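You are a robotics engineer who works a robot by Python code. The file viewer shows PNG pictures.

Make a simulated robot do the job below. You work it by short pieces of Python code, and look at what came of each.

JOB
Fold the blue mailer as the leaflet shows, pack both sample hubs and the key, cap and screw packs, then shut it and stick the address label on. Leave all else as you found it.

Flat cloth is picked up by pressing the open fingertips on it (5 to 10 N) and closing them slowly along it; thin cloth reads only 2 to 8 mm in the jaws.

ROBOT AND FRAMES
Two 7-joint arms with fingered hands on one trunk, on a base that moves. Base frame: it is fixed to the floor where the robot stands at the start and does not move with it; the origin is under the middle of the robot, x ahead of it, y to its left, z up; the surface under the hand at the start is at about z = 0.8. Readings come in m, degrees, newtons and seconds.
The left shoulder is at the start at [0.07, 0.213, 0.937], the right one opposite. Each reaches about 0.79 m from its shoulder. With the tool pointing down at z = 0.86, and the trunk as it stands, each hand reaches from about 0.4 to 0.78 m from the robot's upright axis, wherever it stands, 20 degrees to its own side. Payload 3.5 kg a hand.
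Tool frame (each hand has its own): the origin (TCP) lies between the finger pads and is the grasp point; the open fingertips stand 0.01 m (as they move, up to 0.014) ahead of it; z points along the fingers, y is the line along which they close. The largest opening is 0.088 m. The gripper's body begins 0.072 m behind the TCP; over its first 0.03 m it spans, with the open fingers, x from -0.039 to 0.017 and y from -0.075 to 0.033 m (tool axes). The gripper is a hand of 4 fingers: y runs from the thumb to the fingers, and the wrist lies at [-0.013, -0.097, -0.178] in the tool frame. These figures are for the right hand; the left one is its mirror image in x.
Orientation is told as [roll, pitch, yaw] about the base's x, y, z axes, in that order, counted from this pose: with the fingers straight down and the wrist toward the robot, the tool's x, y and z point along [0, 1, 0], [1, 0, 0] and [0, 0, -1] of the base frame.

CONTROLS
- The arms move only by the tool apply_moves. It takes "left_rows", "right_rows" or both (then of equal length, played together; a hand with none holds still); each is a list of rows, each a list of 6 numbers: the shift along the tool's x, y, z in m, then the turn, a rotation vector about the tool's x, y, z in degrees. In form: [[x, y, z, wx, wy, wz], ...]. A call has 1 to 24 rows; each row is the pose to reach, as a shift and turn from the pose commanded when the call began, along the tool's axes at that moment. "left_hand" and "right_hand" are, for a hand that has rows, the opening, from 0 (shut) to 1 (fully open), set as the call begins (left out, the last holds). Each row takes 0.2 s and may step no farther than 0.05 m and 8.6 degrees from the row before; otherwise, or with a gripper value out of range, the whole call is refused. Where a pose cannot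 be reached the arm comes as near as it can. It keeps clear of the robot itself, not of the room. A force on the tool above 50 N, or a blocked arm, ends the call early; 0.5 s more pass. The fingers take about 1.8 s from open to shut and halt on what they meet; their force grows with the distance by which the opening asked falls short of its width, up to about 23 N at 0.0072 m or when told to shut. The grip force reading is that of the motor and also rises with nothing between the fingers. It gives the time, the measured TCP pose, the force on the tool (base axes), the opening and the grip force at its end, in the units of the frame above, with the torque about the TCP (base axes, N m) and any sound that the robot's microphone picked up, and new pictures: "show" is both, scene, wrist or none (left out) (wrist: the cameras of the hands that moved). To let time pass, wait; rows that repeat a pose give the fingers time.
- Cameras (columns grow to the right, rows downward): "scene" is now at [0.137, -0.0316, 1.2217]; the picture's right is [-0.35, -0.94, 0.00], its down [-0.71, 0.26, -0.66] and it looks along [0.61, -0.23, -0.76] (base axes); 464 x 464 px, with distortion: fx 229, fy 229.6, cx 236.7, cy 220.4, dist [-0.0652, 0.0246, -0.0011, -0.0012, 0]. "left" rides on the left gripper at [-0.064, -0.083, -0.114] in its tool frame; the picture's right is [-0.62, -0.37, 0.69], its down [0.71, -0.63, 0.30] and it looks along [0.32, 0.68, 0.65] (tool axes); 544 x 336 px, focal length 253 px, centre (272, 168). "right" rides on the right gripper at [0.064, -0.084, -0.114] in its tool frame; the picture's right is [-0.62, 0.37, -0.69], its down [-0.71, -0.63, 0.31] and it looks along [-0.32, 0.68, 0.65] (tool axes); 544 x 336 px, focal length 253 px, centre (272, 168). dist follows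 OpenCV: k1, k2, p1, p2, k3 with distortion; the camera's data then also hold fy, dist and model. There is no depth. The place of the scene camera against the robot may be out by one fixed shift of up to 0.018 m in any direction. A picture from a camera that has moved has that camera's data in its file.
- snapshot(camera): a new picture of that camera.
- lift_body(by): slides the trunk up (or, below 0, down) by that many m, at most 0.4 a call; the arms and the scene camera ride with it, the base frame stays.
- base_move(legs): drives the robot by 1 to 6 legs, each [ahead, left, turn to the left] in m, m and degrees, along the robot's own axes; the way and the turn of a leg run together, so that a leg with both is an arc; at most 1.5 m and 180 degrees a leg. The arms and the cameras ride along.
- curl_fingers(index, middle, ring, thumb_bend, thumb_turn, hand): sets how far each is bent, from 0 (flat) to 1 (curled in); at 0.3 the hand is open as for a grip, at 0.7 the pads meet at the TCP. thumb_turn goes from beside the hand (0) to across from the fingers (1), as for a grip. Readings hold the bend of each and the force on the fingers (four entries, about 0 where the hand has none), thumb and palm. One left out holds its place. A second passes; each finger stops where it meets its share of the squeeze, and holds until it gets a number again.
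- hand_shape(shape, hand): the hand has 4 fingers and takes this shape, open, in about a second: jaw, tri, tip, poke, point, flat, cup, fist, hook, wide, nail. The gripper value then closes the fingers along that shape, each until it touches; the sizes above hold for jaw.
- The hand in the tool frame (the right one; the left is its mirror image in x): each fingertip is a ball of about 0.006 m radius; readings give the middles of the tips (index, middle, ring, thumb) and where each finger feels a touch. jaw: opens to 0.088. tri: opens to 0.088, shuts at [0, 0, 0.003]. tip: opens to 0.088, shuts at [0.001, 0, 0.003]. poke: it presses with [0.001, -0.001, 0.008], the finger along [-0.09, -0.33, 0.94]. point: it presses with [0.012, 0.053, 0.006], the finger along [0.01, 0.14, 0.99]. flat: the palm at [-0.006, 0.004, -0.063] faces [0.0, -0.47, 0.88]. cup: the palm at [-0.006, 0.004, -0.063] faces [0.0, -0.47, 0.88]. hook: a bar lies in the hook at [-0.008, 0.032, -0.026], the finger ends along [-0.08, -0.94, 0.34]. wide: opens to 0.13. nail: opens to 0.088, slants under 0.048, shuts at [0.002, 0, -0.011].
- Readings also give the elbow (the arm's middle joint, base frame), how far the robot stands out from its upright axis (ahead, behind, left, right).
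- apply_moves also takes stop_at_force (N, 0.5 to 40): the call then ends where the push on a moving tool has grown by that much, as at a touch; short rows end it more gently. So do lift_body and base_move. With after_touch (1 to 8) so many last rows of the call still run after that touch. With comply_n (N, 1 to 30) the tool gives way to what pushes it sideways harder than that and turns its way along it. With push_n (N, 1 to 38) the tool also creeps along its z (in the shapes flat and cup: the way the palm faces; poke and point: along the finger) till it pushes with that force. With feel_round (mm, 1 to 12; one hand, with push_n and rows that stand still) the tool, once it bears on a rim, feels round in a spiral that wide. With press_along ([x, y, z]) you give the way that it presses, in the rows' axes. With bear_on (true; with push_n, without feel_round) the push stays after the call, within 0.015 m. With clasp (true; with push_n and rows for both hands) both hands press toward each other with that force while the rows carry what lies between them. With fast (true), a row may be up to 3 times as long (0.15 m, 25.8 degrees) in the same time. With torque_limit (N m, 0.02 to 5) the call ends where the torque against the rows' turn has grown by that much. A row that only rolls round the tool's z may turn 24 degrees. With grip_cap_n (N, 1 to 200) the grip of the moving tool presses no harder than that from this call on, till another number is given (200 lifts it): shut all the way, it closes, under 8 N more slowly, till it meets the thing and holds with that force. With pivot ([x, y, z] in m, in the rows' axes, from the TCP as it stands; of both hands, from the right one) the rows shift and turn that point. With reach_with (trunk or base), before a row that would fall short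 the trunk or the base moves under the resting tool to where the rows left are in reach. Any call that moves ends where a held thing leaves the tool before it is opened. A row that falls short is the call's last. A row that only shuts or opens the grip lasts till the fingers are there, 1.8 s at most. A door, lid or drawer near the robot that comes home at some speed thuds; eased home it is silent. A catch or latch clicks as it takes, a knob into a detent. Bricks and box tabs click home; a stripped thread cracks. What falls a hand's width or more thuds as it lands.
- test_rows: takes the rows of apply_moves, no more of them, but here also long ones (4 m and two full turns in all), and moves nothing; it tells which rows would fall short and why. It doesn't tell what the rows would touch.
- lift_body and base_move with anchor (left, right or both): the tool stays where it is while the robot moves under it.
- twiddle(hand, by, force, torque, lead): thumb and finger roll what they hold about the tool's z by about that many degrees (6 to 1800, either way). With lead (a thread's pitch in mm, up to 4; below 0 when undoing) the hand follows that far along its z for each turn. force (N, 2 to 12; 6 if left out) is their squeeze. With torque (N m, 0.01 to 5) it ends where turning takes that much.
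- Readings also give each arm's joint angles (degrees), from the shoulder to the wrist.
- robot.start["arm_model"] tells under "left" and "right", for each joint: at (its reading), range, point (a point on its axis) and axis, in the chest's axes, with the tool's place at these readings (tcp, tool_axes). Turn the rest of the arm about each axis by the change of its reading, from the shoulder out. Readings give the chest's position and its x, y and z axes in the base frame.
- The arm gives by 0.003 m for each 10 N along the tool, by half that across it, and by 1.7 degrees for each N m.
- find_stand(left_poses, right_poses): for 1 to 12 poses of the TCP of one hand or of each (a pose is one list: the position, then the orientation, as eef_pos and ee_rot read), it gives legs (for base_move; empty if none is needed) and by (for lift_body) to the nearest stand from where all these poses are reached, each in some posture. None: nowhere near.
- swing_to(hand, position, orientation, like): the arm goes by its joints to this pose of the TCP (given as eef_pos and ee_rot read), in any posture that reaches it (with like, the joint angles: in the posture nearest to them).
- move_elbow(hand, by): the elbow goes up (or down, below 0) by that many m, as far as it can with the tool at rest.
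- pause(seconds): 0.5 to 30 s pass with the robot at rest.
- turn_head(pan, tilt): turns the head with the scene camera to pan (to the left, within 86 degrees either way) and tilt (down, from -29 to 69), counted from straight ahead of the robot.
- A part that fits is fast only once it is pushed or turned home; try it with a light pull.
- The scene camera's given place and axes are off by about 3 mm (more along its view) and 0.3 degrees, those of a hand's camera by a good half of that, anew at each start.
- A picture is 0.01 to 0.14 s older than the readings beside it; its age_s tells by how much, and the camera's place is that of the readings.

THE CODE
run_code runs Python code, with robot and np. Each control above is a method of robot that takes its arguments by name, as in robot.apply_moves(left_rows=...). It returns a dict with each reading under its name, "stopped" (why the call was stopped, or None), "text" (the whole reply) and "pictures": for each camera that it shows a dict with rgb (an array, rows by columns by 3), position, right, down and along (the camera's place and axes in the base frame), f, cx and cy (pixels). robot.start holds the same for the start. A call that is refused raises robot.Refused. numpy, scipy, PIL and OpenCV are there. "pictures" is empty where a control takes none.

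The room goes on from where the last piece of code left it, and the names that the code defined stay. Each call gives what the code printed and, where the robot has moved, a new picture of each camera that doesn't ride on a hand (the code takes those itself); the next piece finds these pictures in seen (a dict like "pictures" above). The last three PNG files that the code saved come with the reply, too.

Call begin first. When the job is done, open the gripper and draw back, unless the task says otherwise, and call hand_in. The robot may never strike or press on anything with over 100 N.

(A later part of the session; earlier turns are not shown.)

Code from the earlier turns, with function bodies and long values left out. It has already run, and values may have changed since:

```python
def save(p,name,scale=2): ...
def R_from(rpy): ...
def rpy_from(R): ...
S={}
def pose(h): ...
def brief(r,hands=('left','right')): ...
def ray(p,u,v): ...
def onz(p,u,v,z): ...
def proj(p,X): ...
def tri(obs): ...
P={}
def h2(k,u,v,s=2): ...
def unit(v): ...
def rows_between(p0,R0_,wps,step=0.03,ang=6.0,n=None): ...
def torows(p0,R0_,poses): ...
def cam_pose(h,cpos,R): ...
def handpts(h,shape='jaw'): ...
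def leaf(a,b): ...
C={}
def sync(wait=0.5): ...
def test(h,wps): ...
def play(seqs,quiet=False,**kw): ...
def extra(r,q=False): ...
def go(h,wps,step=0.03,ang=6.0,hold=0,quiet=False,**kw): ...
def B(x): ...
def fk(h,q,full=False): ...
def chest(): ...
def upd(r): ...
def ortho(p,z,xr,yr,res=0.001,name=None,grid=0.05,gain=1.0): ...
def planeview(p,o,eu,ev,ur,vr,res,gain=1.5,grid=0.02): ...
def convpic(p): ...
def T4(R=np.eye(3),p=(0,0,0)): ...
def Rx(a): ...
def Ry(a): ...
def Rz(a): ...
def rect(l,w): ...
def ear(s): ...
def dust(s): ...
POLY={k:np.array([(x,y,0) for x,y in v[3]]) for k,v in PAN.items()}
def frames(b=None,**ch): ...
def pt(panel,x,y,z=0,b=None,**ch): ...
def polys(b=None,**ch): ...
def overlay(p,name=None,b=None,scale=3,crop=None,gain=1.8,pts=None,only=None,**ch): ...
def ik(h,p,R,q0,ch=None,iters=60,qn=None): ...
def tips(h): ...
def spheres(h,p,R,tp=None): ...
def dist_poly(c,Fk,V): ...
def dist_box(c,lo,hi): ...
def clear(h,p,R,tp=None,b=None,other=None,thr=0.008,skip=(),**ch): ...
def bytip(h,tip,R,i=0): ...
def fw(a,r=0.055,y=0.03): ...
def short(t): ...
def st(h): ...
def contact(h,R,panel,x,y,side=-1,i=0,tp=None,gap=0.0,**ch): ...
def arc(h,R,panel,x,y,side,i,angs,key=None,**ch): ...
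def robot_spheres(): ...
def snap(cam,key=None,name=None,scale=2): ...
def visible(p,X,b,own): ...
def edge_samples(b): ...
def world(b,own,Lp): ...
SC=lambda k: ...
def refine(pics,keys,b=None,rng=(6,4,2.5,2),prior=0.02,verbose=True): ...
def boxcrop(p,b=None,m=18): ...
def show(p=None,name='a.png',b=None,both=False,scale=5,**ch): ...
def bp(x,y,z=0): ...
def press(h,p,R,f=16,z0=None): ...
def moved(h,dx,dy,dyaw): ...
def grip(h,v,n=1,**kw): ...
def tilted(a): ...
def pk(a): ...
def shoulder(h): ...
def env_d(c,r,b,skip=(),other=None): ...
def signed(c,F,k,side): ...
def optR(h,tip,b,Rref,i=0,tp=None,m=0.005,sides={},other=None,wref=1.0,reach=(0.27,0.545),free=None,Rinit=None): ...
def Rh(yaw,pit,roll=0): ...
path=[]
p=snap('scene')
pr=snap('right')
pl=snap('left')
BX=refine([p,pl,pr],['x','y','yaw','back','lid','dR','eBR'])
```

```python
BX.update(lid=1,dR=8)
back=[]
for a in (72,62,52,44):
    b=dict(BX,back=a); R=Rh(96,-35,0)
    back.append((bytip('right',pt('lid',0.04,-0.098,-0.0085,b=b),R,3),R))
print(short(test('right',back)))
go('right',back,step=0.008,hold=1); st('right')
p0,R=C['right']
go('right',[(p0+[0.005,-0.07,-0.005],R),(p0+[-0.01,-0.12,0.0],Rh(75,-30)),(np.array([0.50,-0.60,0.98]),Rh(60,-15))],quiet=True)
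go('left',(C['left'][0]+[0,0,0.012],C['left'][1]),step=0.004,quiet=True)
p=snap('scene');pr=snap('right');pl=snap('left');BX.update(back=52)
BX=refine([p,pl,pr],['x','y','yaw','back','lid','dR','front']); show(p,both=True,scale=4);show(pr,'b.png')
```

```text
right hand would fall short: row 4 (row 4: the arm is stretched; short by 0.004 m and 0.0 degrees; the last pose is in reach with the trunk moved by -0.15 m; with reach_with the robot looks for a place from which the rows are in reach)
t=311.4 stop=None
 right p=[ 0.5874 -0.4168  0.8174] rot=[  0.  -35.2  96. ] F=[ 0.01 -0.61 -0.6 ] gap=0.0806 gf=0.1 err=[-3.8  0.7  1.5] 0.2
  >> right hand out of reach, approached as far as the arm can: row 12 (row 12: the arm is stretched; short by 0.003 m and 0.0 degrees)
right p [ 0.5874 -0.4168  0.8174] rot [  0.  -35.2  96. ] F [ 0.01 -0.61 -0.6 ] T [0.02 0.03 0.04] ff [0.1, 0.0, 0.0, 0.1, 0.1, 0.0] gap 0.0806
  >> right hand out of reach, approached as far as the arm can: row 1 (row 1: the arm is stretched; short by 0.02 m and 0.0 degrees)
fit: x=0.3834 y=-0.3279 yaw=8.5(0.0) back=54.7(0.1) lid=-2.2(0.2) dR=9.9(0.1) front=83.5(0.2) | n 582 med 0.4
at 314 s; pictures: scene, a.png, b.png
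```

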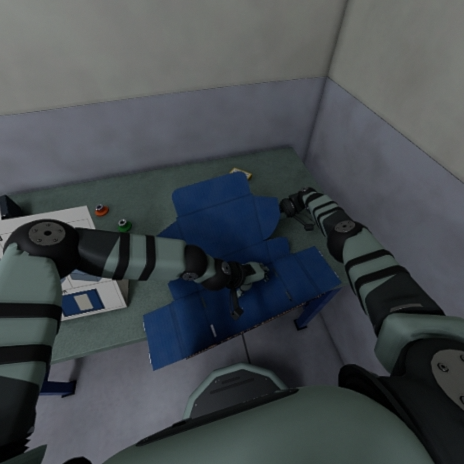

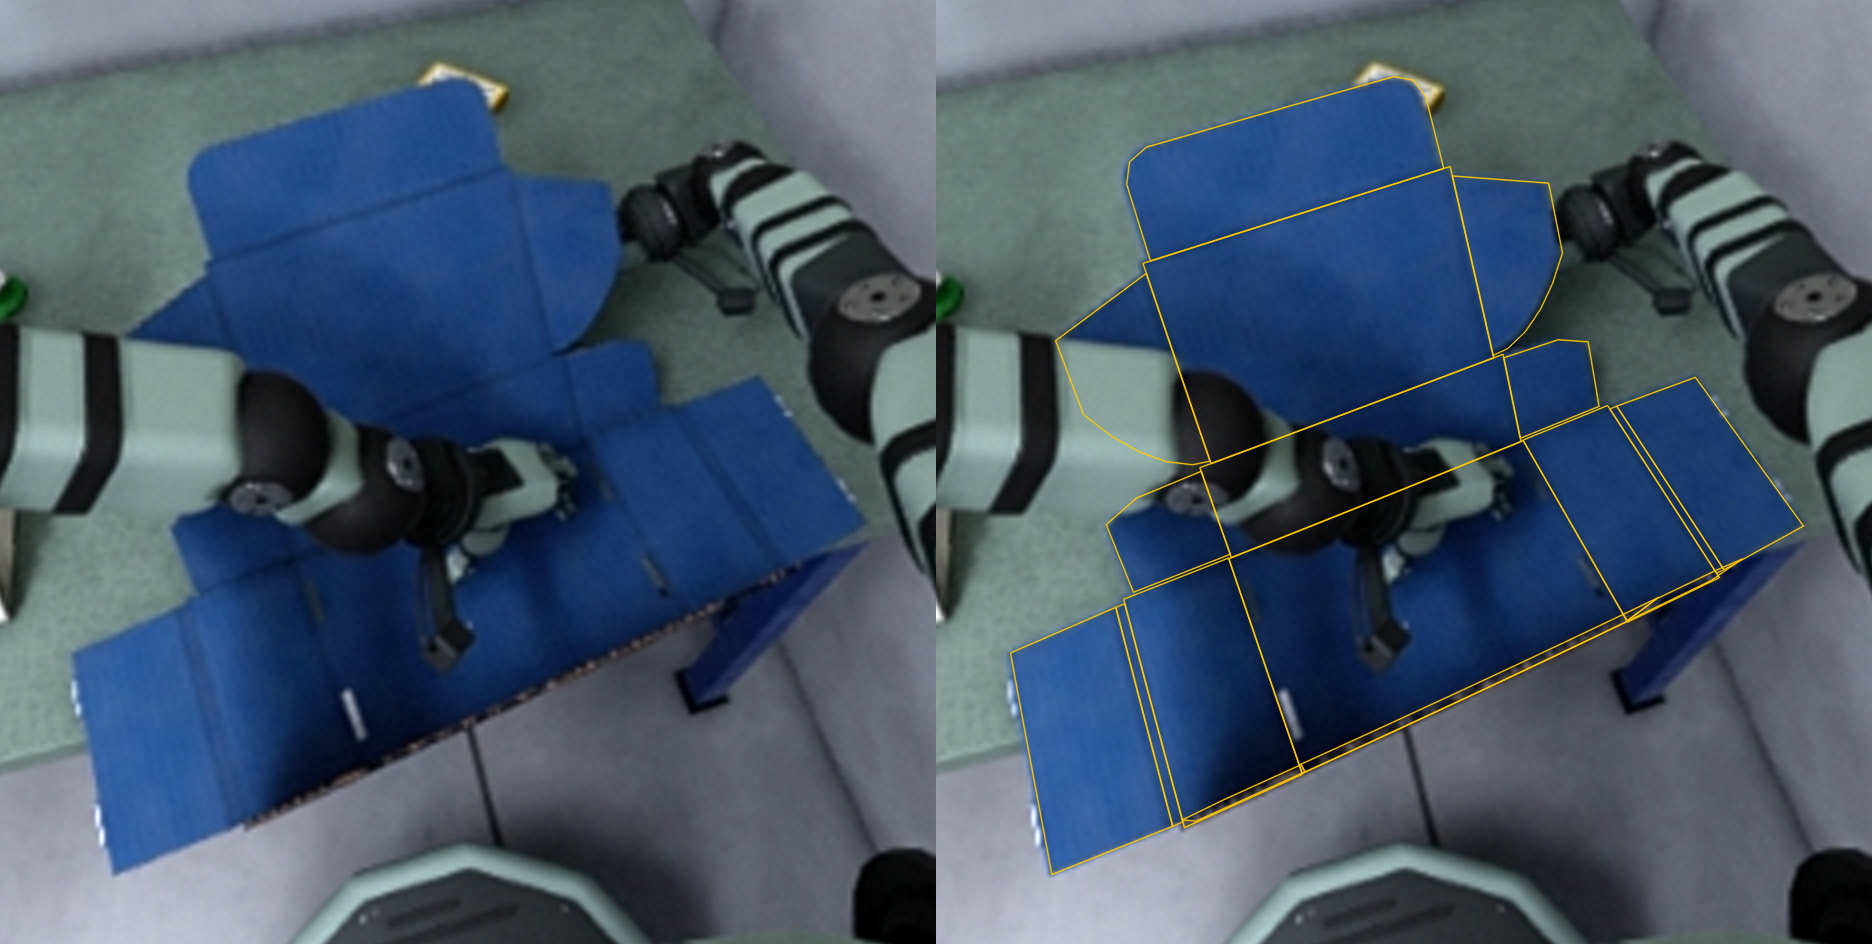

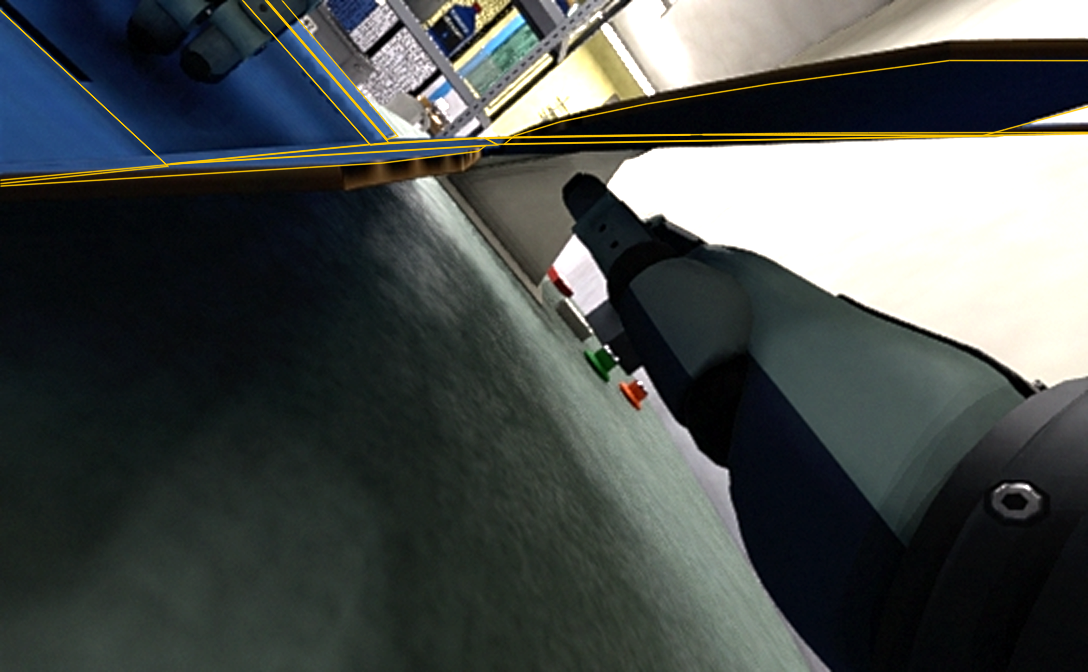

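```python
def check(h,wps,b=None,thr=0.006,other=True,skip=(),step=0.012,tp=None):
    o='left' if h=='right' else 'right'; last=None; n=0
    for p,R in rows_between(*C[h],wps,step,4):
        c=clear(h,p,R,tp=tp,b=b,thr=thr,other=C[o] if other else None,skip=skip)
        if c and c!=last and n<8: print('   near',np.round(p,3),c); n+=1
        last=c
    t=short(test(h,wps)); print('  ',t); return 'every row' in t
p0,R=C['right']; print(p0)
w=[(p0+[0.003,-0.05,0],Rh(86,-33)),(p0+[0.0,-0.12,0.0],Rh(74,-30)),(np.array([0.55,-0.60,0.86]),Rh(60,-22)),(np.array([0.47,-0.60,1.0]),Rh(45,-10))]
if check('right',w): go('right',w,step=0.015)
```

```text
[ 0.5857 -0.4223  0.8169]
   every row is in reach
t=321.3 stop=None
 right p=[ 0.469  -0.5992  1.0013] rot=[  0. -10.  45.] F=[-0.24 -0.35 -0.7 ] gap=0.0806 gf=0.0 err=[-1.   0.8  1.3] 0.0
at 321 s; pictures: scene
```

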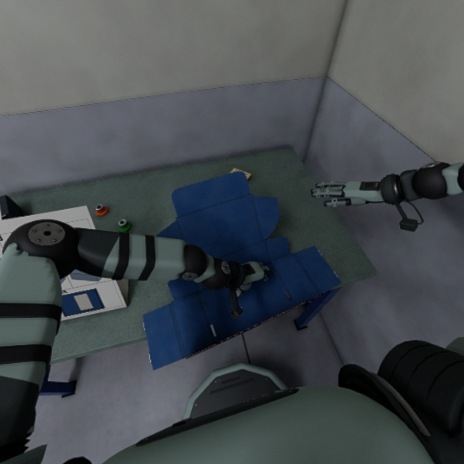

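```python
w=[(C['left'][0]+[0,0,0.12],C['left'][1])]
check('left',w); go('left',w,quiet=True)
r=upd(robot.base_move(legs=[[-0.08,0,0]])); r=upd(robot.lift_body(by=0.05)); sync(); print(S['chest position'])
pg=pt('front',0.052,-0.035); RG=Rz(BX['yaw'])@R_from([0,-(90-BX['front']),0])
w=[(pg+[0.01,0,0.09],RG)]
if check('left',w):
    go('left',w,hold=2,left_hand=0.45)
    p=snap('scene');pl=snap('left')
    BX=refine([p,pl],['x','y','yaw','back','lid','front']); show(p);show(pl,'b.png')
```

```text
every row is in reach
[-0.039  -0.2344  1.2191]
   left hand would fall short: row 1 (row 1: the arm would meet the robot's body; short by 0.016 m and 18.0 degrees; the last pose is in reach with the trunk moved by 0.05 m; with reach_with the robot looks for a place from which the rows are in reach)
at 326 s; pictures: scene
```

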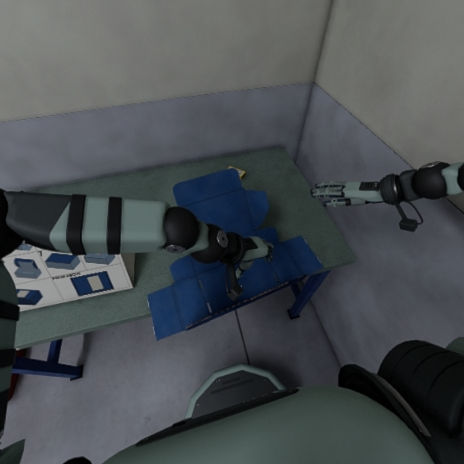

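```python
r=upd(robot.base_move(legs=[[-0.06,0,0]])); sync(); print(S['chest position'])
w=[(pg+[0.01,0,0.09],RG)]
if check('left',w):
    go('left',w,hold=2,left_hand=0.45)
    p=snap('scene');pl=snap('left')
    BX=refine([p,pl],['x','y','yaw','back','lid','front']); show(p);show(pl,'b.png')
```

```text
[-0.0976 -0.2353  1.2198]
   every row is in reach
t=331.3 stop=None
 left p=[ 0.3063 -0.3075  0.943 ] rot=[ 0.3 -6.4  5.6] F=[-0.37  0.95  0.8 ] gap=0.0393 gf=0.0 err=[-0.  -1.9 -0.7] 2.9
  >> left hand out of reach, approached as far as the arm can: row 14 (row 14: the arm would meet the robot's body; short by 0.003 m and 3.0 degrees)
fit: x=0.3823 y=-0.3285 yaw=8.6(0.0) back=49.3(1.5) lid=5.2(2.1) front=82.2(0.1) | n 485 med 0.26
at 331 s; pictures: scene, a.png, b.png
```

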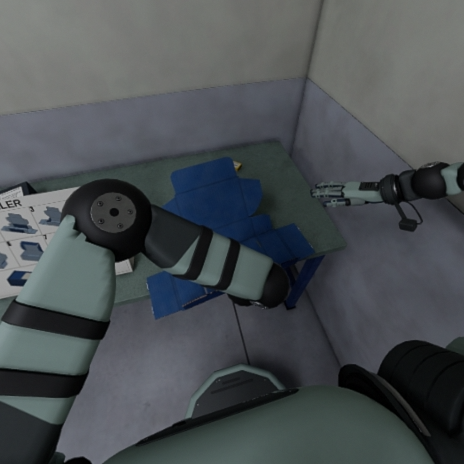

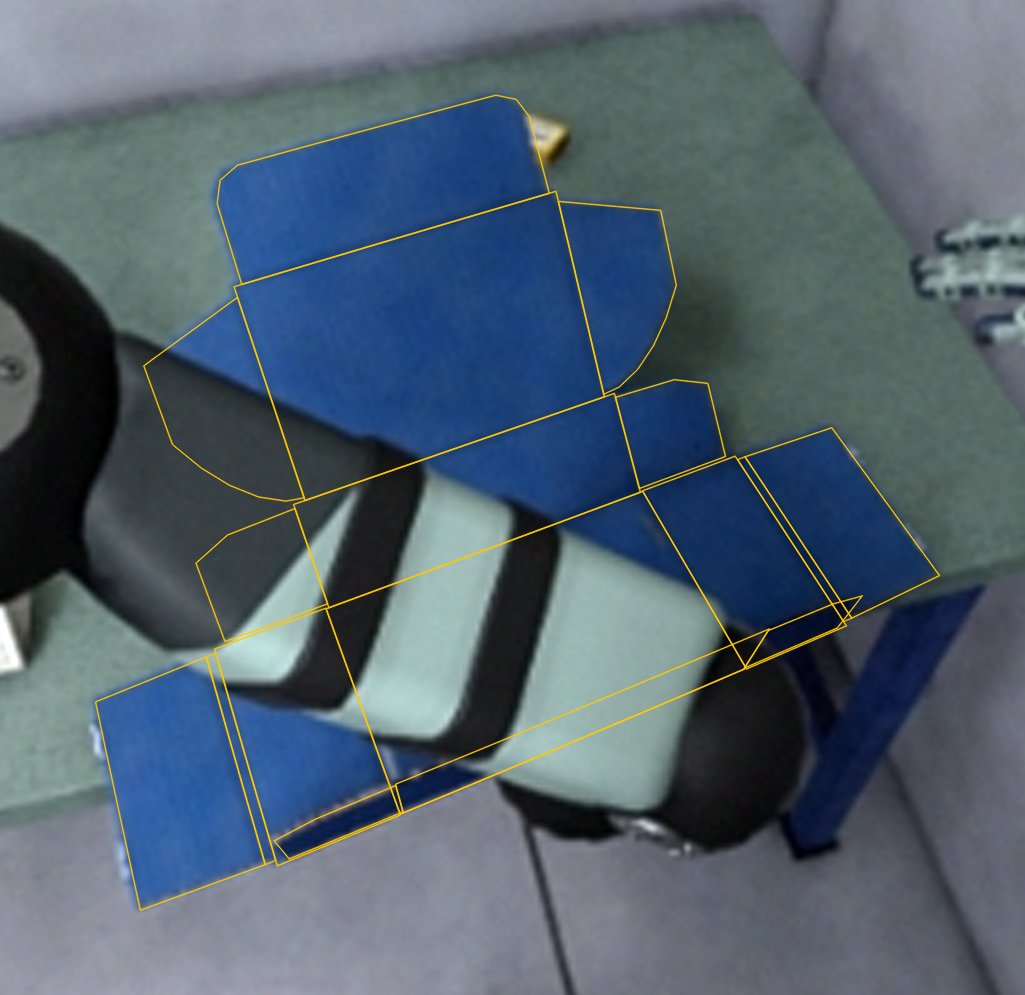

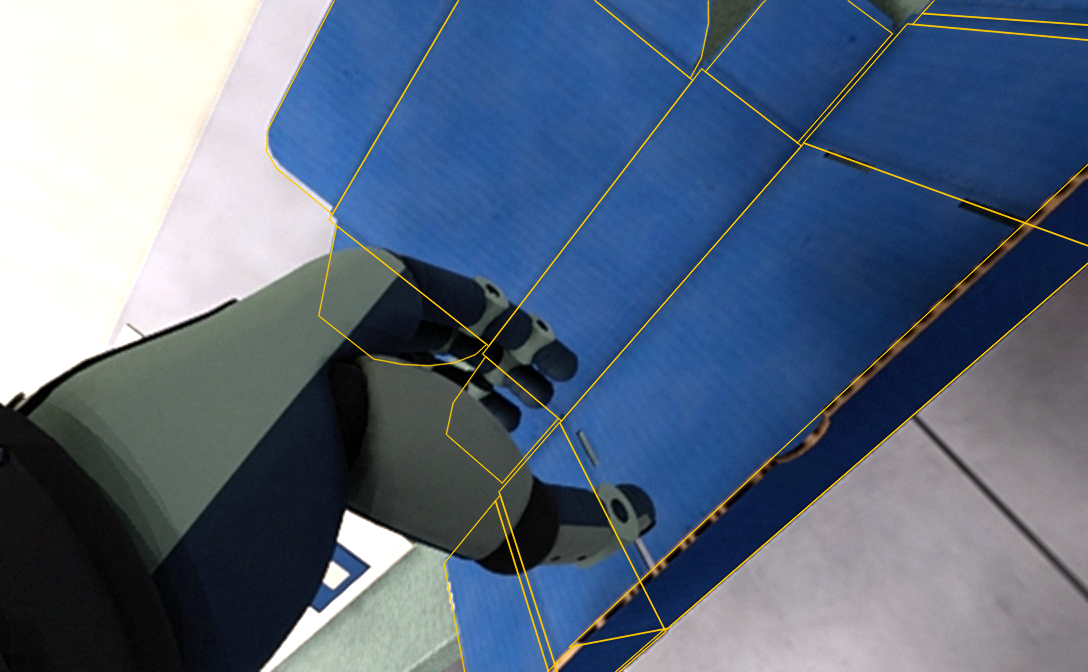

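```python
BX.update(back=53,lid=0)
r=upd(robot.base_move(legs=[[-0.04,0,0]])); sync()
pg=pt('front',0.052,-0.035); RG=Rz(BX['yaw'])@R_from([0,-(90-BX['front']),0])
w=[(pg+[0.0,0,0.05],RG),(pg,RG)]
check('left',w); go('left',w,step=0.015,hold=1)
grip('left',0.0,3); st('left')
def shift_box(h,x,y,yaw,n=2,keys=('x','y','yaw'),cams=None):
    global BX
    for _ in range(n):
        d=(x-BX['x'],y-BX['y'],yaw-BX['yaw'])
        if max(abs(d[0]),abs(d[1]))<0.003 and abs(d[2])<1: break
        go(h,moved(h,*d),step=0.006,ang=1.5,hold=2,quiet=True)
        BX.update(x=x,y=y,yaw=yaw)
        pics=[snap(c) for c in (cams or('scene',h))]
        BX=refine(pics,list(keys),rng=(10,6,4,2.5,2))
shift_box('left',0.405,-0.335,0)
show();show(P['last_left'],'b.png')
```

```text
every row is in reach
t=335.5 stop=None
 left p=[ 0.2925 -0.3064  0.8547] rot=[ 0.1 -7.5  8.6] F=[-0.49 -0.7   0.4 ] gap=0.0394 gf=0.1 err=[-1.4  0.1  1.2] 0.3
left p [ 0.2927 -0.3065  0.8552] rot [ 0.2 -7.4  8.5] F [ 0.62 -0.6   0.6 ] T [ 0.03 -0.   -0.04] ff [14.3, 5.1, 4.0, 0.0, 23.2, 0.1] gap 0.0
fit: x=0.3981 y=-0.3287 yaw=6.3(0.1) | n 439 med 0.26
fit: x=0.4054 y=-0.3285 yaw=4.2(0.1) | n 440 med 0.26
at 341 s; pictures: scene, a.png, b.png
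```

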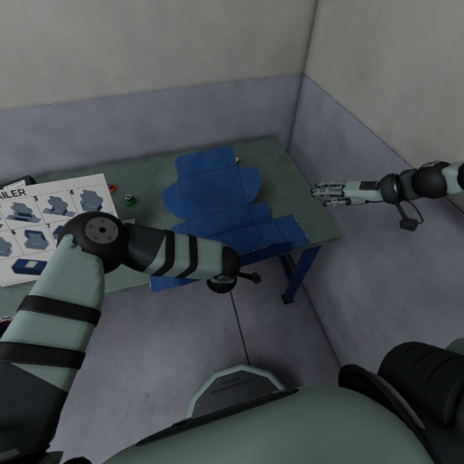

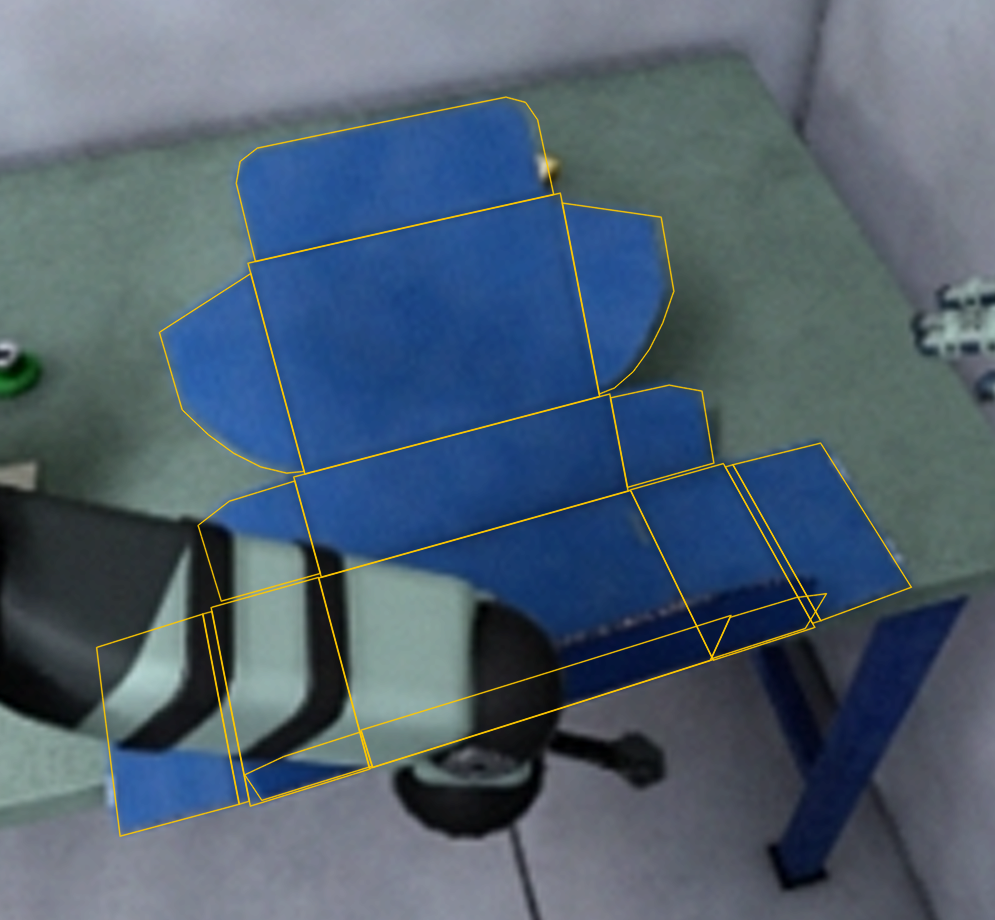

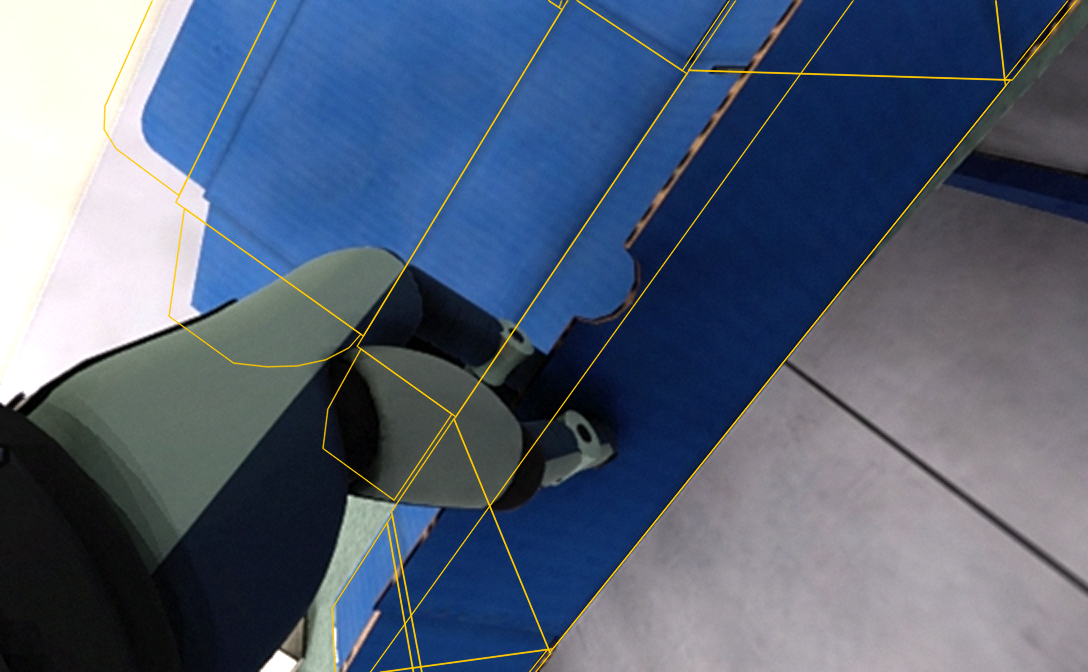

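```python
st('left')
go('left',[(C['left'][0]+[-0.003,0,0.004],C['left'][1]),(C['left'][0]+[-0.003,0.008,0.004],C['left'][1]),(C['left'][0]+[-0.003,0.008,0.001],C['left'][1])],step=0.002,hold=2); st('left')
BX.update(yaw=1.5,front=90)
BX=refine([snap('scene'),snap('left')],['x','y','yaw','front','back'],rng=(10,6,4,2.5,2)); show();show(P['last_left'],'b.png')
```

```text
left p [ 0.331  -0.2977  0.8556] rot [ 0.1 -7.6 -6.2] F [-2.84  1.12  5.3 ] T [-0.04  0.09  0.04] ff [17.2, 3.6, 2.1, 0.1, 24.5, 0.0] gap 0.0
t=343.8 stop=None
 left p=[ 0.3281 -0.2904  0.856 ] rot=[ 0.1 -7.6 -6.2] F=[-0.24  0.77  0.4 ] gap=0.0 gf=22.8 err=[-0.3 -0.4  1.5] 0.3
left p [ 0.3281 -0.2904  0.856 ] rot [ 0.1 -7.6 -6.2] F [-0.24  0.77  0.4 ] T [ 0.   -0.02  0.  ] ff [16.6, 3.8, 2.5, 0.0, 23.0, 0.0] gap 0.0
fit: x=0.4075 y=-0.3231 yaw=2.2(0.0) front=88.6(0.1) back=49.1(0.1) | n 505 med 0.25
at 344 s; pictures: scene, a.png, b.png
```

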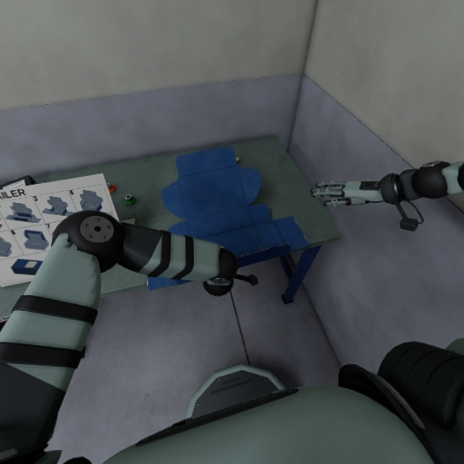

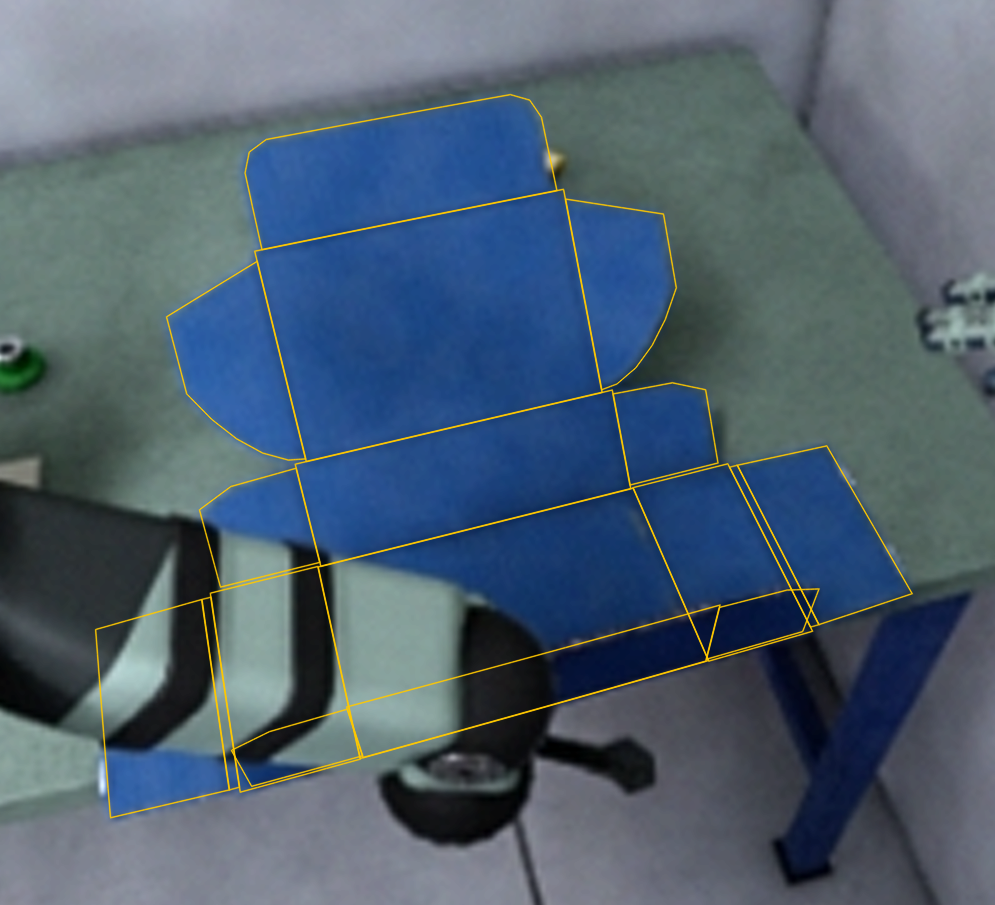

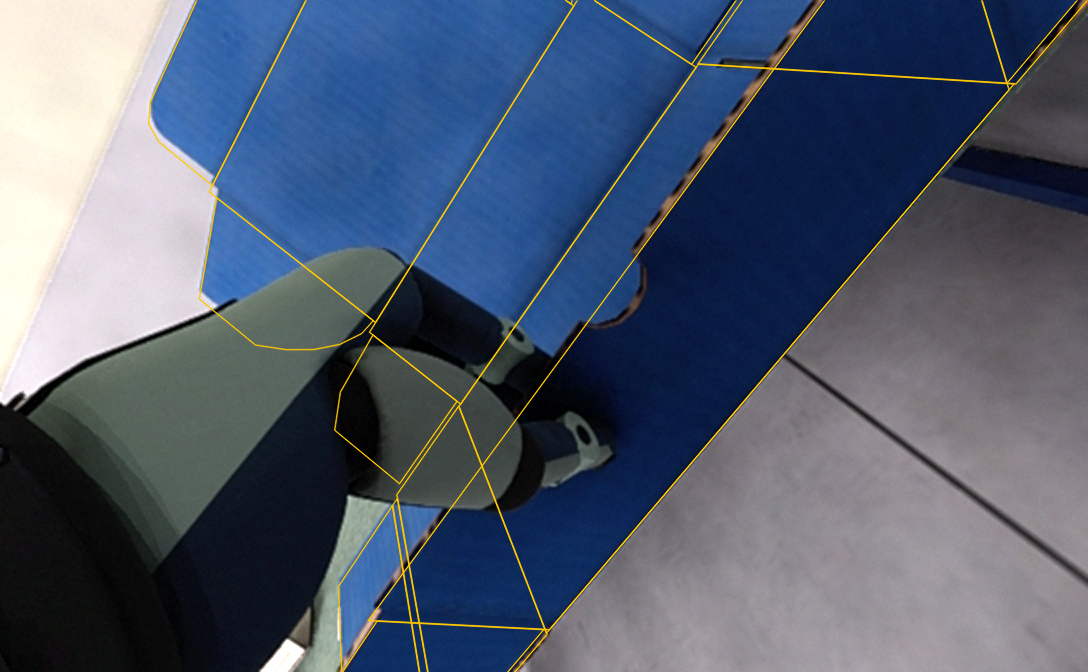

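```python
grip('left',0.6,3)
go('left',[(C['left'][0]+[0,0,0.06],C['left'][1]),(np.array([0.33,-0.12,0.95]),R_from([0,0,-60]))],quiet=True)
go('right',[(np.array([0.42,-0.50,1.15]),R_from([0,0,10]))],quiet=True)
r=upd(robot.hand_shape(shape='jaw',hand='right'))
r=upd(robot.base_move(legs=[[0.09,0,0]])); sync(); print(S['chest position'])
BX=refine([snap('scene'),snap('left'),snap('right')],['x','y','yaw','front','back','lid','dR'])
for yaw in(-50,-70,-90):
    RL=R_from([0,0,yaw])@Rx(-1.2); pL=bp(0.015,0.235,0.0095)
    print(yaw,short(test('left',[(pL+[0,0,0.1],RL),(pL,RL)])),clear('left',pL,RL,back=128,lid=4,thr=0.02))
def toppose(a,pit,gap=0.0,yy=-0.03):
    R=R_from([0,pit,BX['yaw']]); b=dict(BX,back=a,lid=BX['lid']+2,tuck=1)
    # start with fingers well behind the edge, slide toward the robot till touching
    e=pt('tuck',0.071,yy,b=b); n=-frames(b)['tuck'][:3,2]; u=-R[:,1]
    p=e+R[:,2]*0.022-R@tips('right')[1]+R[:,1]*0.04; F=frames(b)['tuck']
    for _ in range(100):
        c,r_,nm=spheres('right',p,R)
        if (dist_poly(c[:36],F,POLY['tuck'])-r_[:36]).min()<0.001+gap: break
        p=p+u*0.001
    return p,R
tpath=[toppose(a,np.interp(a,[49,90,128],[-5,5,25])) for a in (49,60,75,90,105,118,128)]
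for (p,R),a in zip(tpath,(49,60,75,90,105,118,128)): print(a,p,clear('right',p,R,back=a,lid=BX['lid']+2,tuck=1,other=(pL,RL)))
print(short(test('right',tpath)))
```

```text
[-0.0464 -0.2341  1.2238]
fit: x=0.4061 y=-0.3232 yaw=2.4(0.0) front=90.5(0.1) back=49.0(0.6) lid=0.4(0.8) dR=13.4(0.7) | n 890 med 0.28
-50 every row is in reach eBL:index 1,middle 6,ring 19 | oL:index_tip 3,index 5,middle_tip 11 | sL:index_tip -1,index 4,middle_tip 5 | iL:thumb_tip -1,index_tip -1,middle_tip 0 | table:thumb_tip 0,index_tip 0,middle_tip 2
-70 every row is in reach eBL:middle -4,ring 2,index 11 | oL:index_tip 0,middle_tip 4,index 4 | sL:index_tip -1,middle_tip 0,index 4 | iL:thumb_tip -1,index_tip -1,middle_tip 0 | table:thumb_tip 0,index_tip 0,middle_tip 2
-90 every row is in reach eBL:ring -6,middle 8 | oL:index_tip 0,middle_tip 1,ring_tip 3 | sL:index_tip -1,middle_tip 0,ring_tip 3 | iL:thumb_tip -1,index_tip -1,middle_tip 1 | table:thumb_tip 0,index_tip 0,middle_tip 2
49 [ 0.6289 -0.3352  1.0103] tuck:index -0,ring 0,middle 1
60 [ 0.5802 -0.3372  1.0438] tuck:index -0,ring 0,middle 1
75 [ 0.5062 -0.3403  1.0738] tuck:index -1,ring 0,middle 1
90 [ 0.4317 -0.3434  1.0837] tuck:middle_tip -0,index_tip 0,index 1
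105 [ 0.364  -0.3462  1.0742] tuck:middle_tip -0,index_tip 0,ring_tip 2
118 [ 0.3169 -0.3481  1.0455] tuck:middle_tip -0,index_tip 1,ring_tip 2
128 [ 0.275  -0.3499  1.0165] tuck:middle -5,ring_tip -5,index -5
every row is in reach
at 355 s; pictures: scene
```

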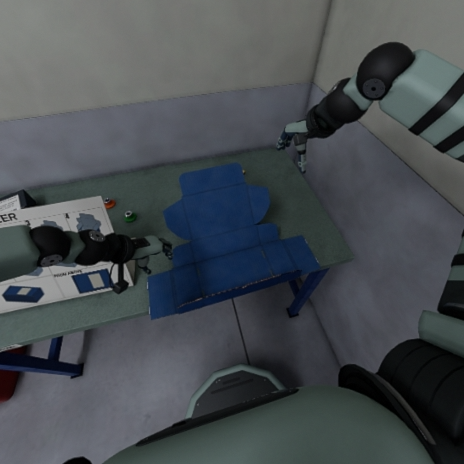

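```python
RL=R_from([0,0,-50])@Rx(-1.0); pL=bp(0.003,0.238,0.010)
go('left',(pL+[0,0,0.02],RL),hold=1,left_hand=0.68,quiet=True)
print(clear('left',pL,RL,back=128,lid=4,thr=0.015))
press('left',pL,RL,16)
def top2(a,pit,gap=0):
    R=R_from([0,pit,BX['yaw']]); return contact('right',R,'tuck',0.052,-0.03,-1,1,gap=gap,back=a,lid=BX['lid']+2,tuck=1),R
tpath=tpath[:3]+[top2(a,np.interp(a,[49,90,128],[-5,5,25])) for a in (90,105,116,126)]
p0,R=tpath[0]
w=[(np.array([0.55,-0.36,1.12]),R),(p0+[0.022,0,0.06],R),(p0+[0.018,0,0.0],R)]
if check('right',w): go('right',w,step=0.02,hold=2)
snap('scene');snap('right');show();show(P['last_right'],'b.png')
```

```text
eBL:middle 6,index 10 | oL:index_tip 3,index 6,middle_tip 11 | sL:index_tip -1,index 4,middle_tip 5 | iL:thumb_tip -1,index_tip -1,middle_tip -0 | table:thumb_tip 1,index_tip 1,middle_tip 2
left p [ 0.3991 -0.0857  0.8131] rot [  0.   -1.  -49.9] F [-1.22  1.71 15.5 ] T [0.29 0.21 0.07] ff [0.0, 4.0, 0.0, 0.0, 11.3, 0.0] gap 0.0618
   every row is in reach
t=365.0 stop=None
 right p=[ 0.6452 -0.3343  1.0108] rot=[ 0.1 -5.   2.6] F=[ 0.42  0.48 -0.4 ] gap=0.0851 gf=0.0 err=[-1.7  0.9  0.5] 0.2
at 365 s; pictures: scene, a.png, b.png
```

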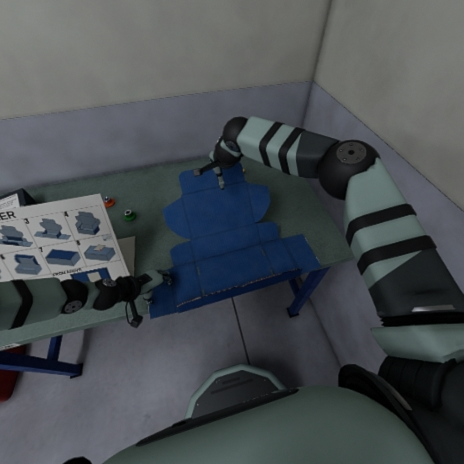

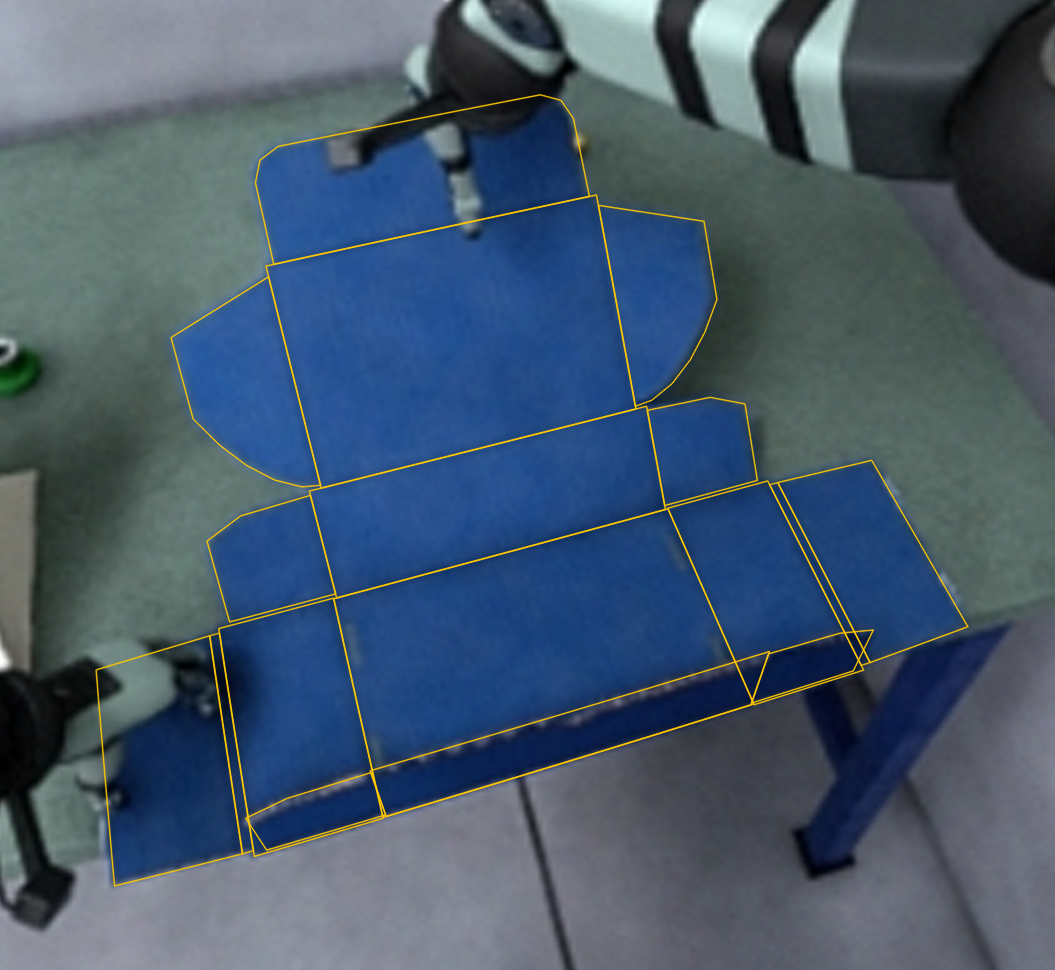

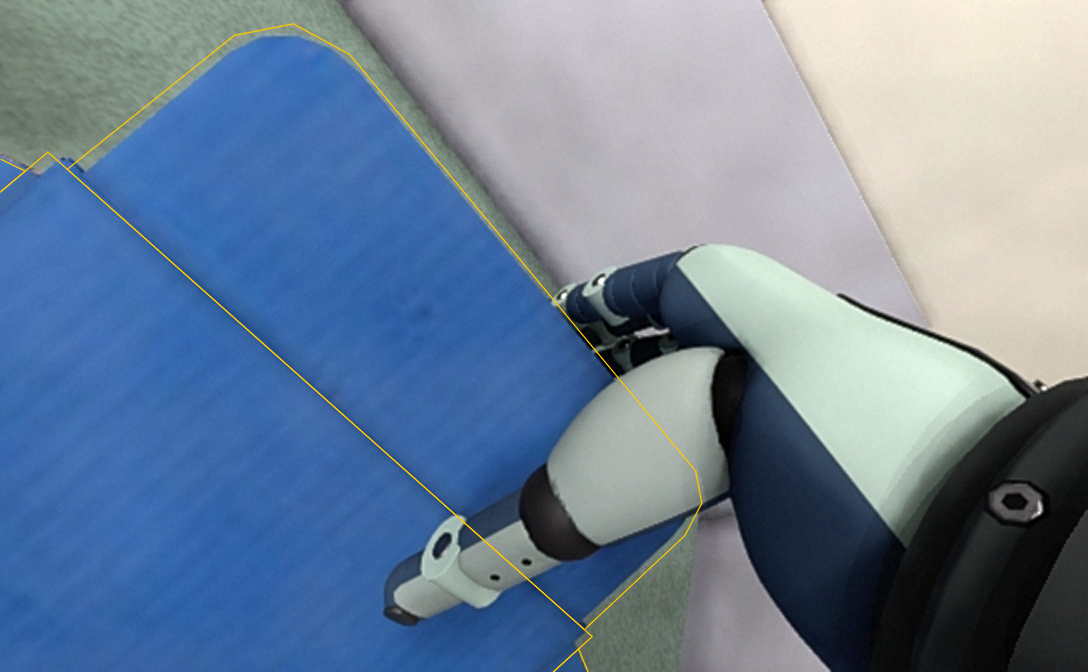

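```python
tpath=[toppose(a,np.interp(a,[49,90,128],[-5,5,25])) for a in (49,55,62,69,76,83)]+[top2(a,np.interp(a,[49,90,128],[-5,5,25])) for a in (90,97,105)]
go('right',tpath[:5],step=0.012,hold=1); go('right',tpath[5:],step=0.012,hold=2); st('right');st('left')
BX.update(back=102,lid=4)
BX=refine([snap('scene'),snap('left'),snap('right')],['x','y','yaw','back','lid','tuck'],rng=(8,6,4,2.5,2));show();show(P['last_right'],'b.png');show(P['last_left'],'c.png')
```

```text
t=369.6 stop=None
 right p=[ 0.5012 -0.3396  1.0738] rot=[0.1 1.6 2.3] F=[ 0.52  0.5  -0.2 ] gap=0.0838 gf=0.0 err=[ 0.2  0.9 -1.3] 0.1
t=373.1 stop=None
 right p=[ 0.361  -0.3474  1.0846] rot=[-0.  12.8  2.3] F=[0.75 0.34 1.  ] gap=0.0845 gf=0.0 err=[ 0.2 -1.1  0.2] 0.1
right p [ 0.361  -0.3474  1.0846] rot [-0.  12.8  2.3] F [0.75 0.34 1.  ] T [-0.01  0.02  0.05] ff [0.7, 0.1, 0.0, 0.1, 0.0, 0.0] gap 0.0845
left p [ 0.3986 -0.0865  0.8119] rot [ -0.1  -0.8 -50.2] F [-0.43  0.13 14.2 ] T [ 0.28  0.25 -0.03] ff [0.4, 2.1, 0.0, 0.0, 11.5, 0.0] gap 0.0589
fit: x=0.4037 y=-0.3261 yaw=1.7(0.0) back=105.5(0.2) lid=4.1(0.4) tuck=-14.6(0.8) | n 777 med 0.53
at 373 s; pictures: scene, a.png, b.png, c.png
```

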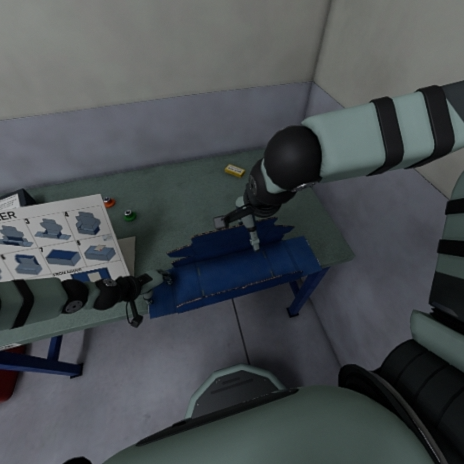

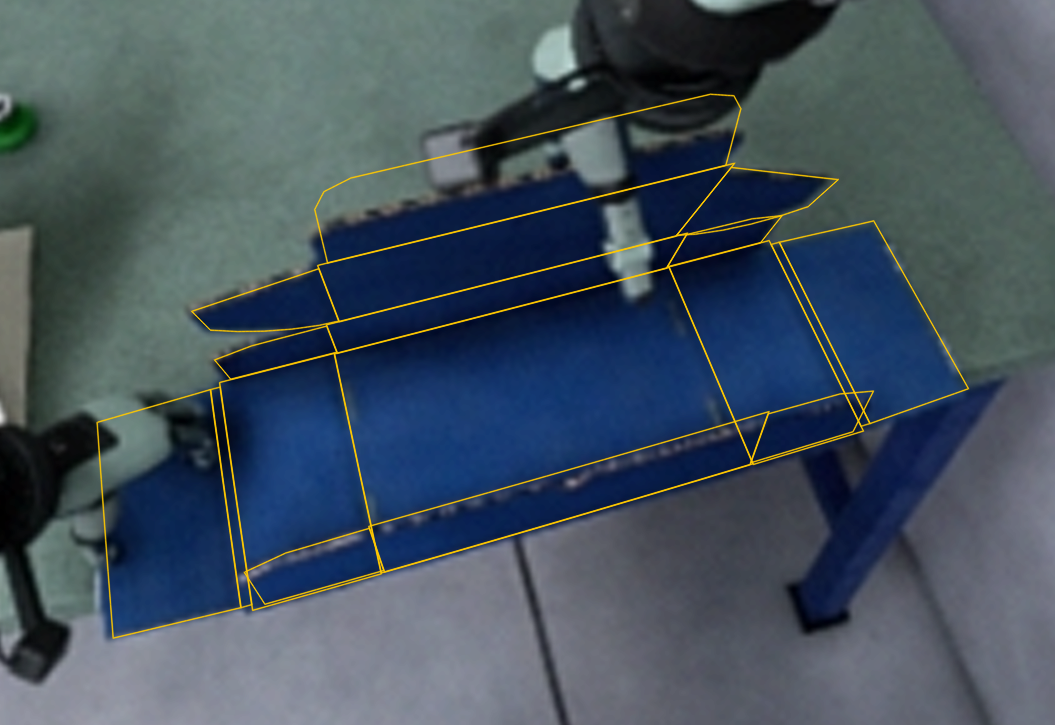

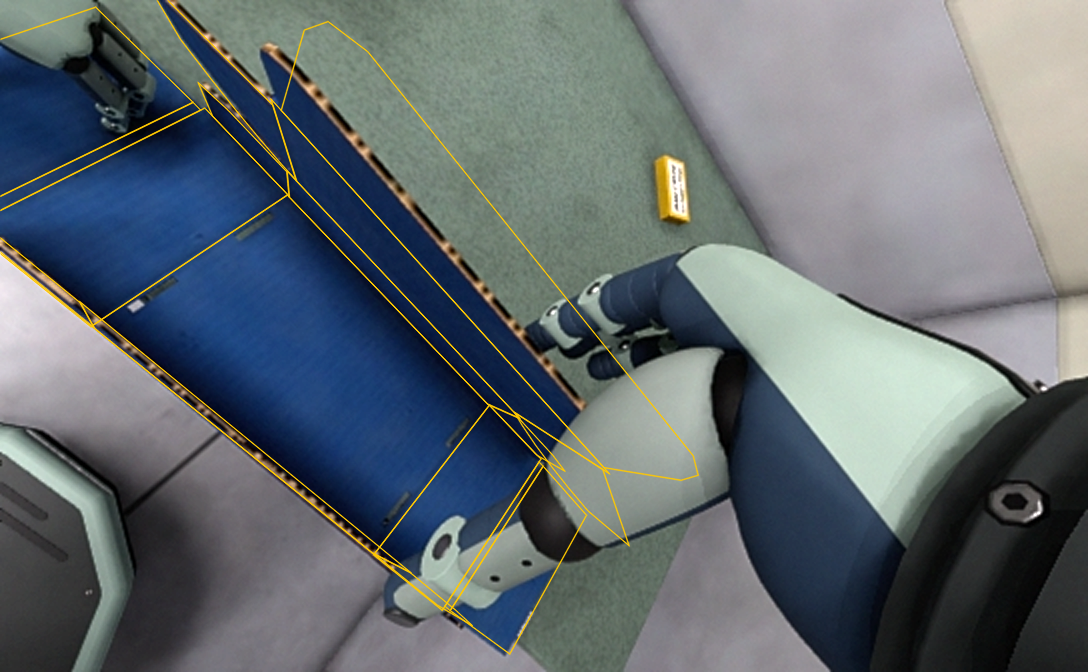

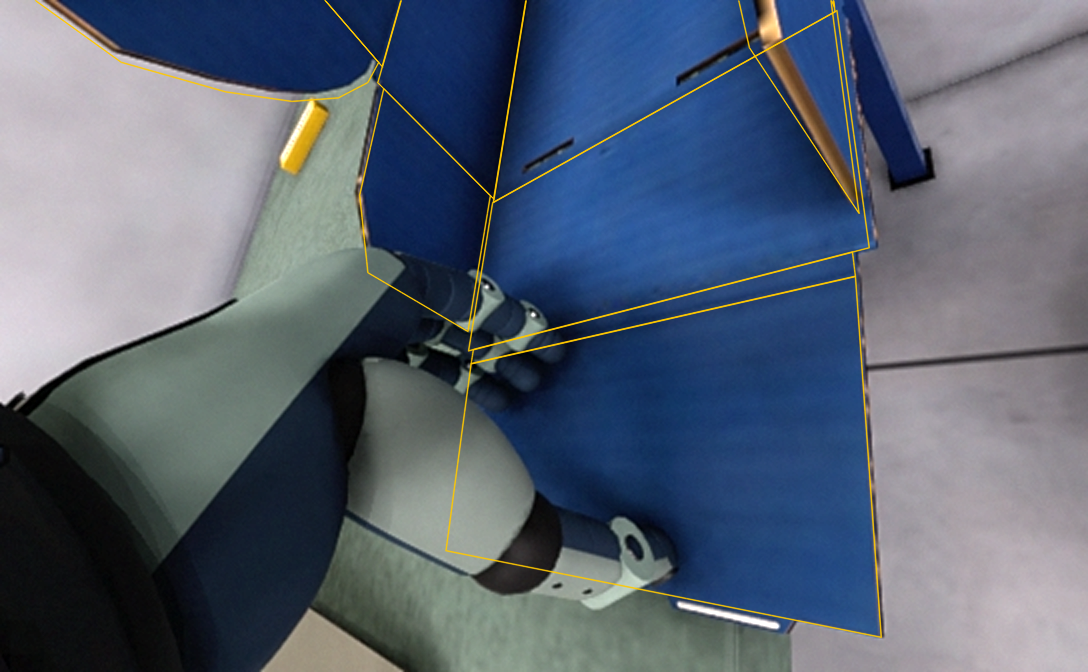

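```python
BX.update(tuck=0,lid=0.5,x=0.405,y=-0.3245,yaw=2.0)
tp2=lambda a,g=0: top2(a,np.interp(a,[49,90,128],[-5,5,25]),g)
w=[tp2(a) for a in(110,115,120,125)]
print(short(test('right',w)))
go('right',w,step=0.01,hold=3); st('right');st('left')
b=refine([snap('scene'),snap('left'),snap('right')],['back','lid','front'],b=dict(BX,back=123,lid=3,front=87),rng=(6,4,2.5,2));show(P['last_left'],'c.png',b=b)
go('right',[tp2(a) for a in(118,110,102,94,86,80)],step=0.012,hold=3)
r=upd(robot.pause(seconds=2))
BX.update(back=91,lid=1)
BX=refine([snap('scene'),snap('left'),snap('right')],['x','y','yaw','back','lid','front'],rng=(8,6,4,2.5,2));show();show(P['last_right'],'b.png')
```

```text
every row is in reach
t=376.4 stop=None
 right p=[ 0.2798 -0.3509  1.0567] rot=[ 0.1 23.2  1.9] F=[-0.07  0.39 -0.3 ] gap=0.0837 gf=0.1 err=[-1.5 -0.9  0.9] 0.3
right p [ 0.2798 -0.3509  1.0567] rot [ 0.1 23.2  1.9] F [-0.07  0.39 -0.3 ] T [0.   0.   0.01] ff [0.6, 0.0, 0.0, 0.0, 0.1, 0.1] gap 0.0837
left p [ 0.3986 -0.0866  0.8119] rot [ -0.1  -0.8 -50.2] F [-0.4   0.54 13.4 ] T [ 0.3   0.27 -0.04] ff [0.4, 2.3, 0.1, 0.0, 11.3, 0.0] gap 0.0589
fit: back=119.9(0.2) lid=8.8(0.3) front=85.3(0.1) | n 577 med 0.75
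t=381.6 stop=None
 right p=[ 0.4878 -0.3435  1.0813] rot=[-0.1  2.5  1.9] F=[0.28 0.15 0.  ] gap=0.0869 gf=0.2 err=[ 0.6 -0.7  0.2] 0.2
fit: x=0.4011 y=-0.3238 yaw=1.1(0.0) back=83.9(0.2) lid=2.3(0.3) front=88.4(0.3) | n 647 med 0.33
at 384 s; pictures: scene, c.png, a.png, b.png
```

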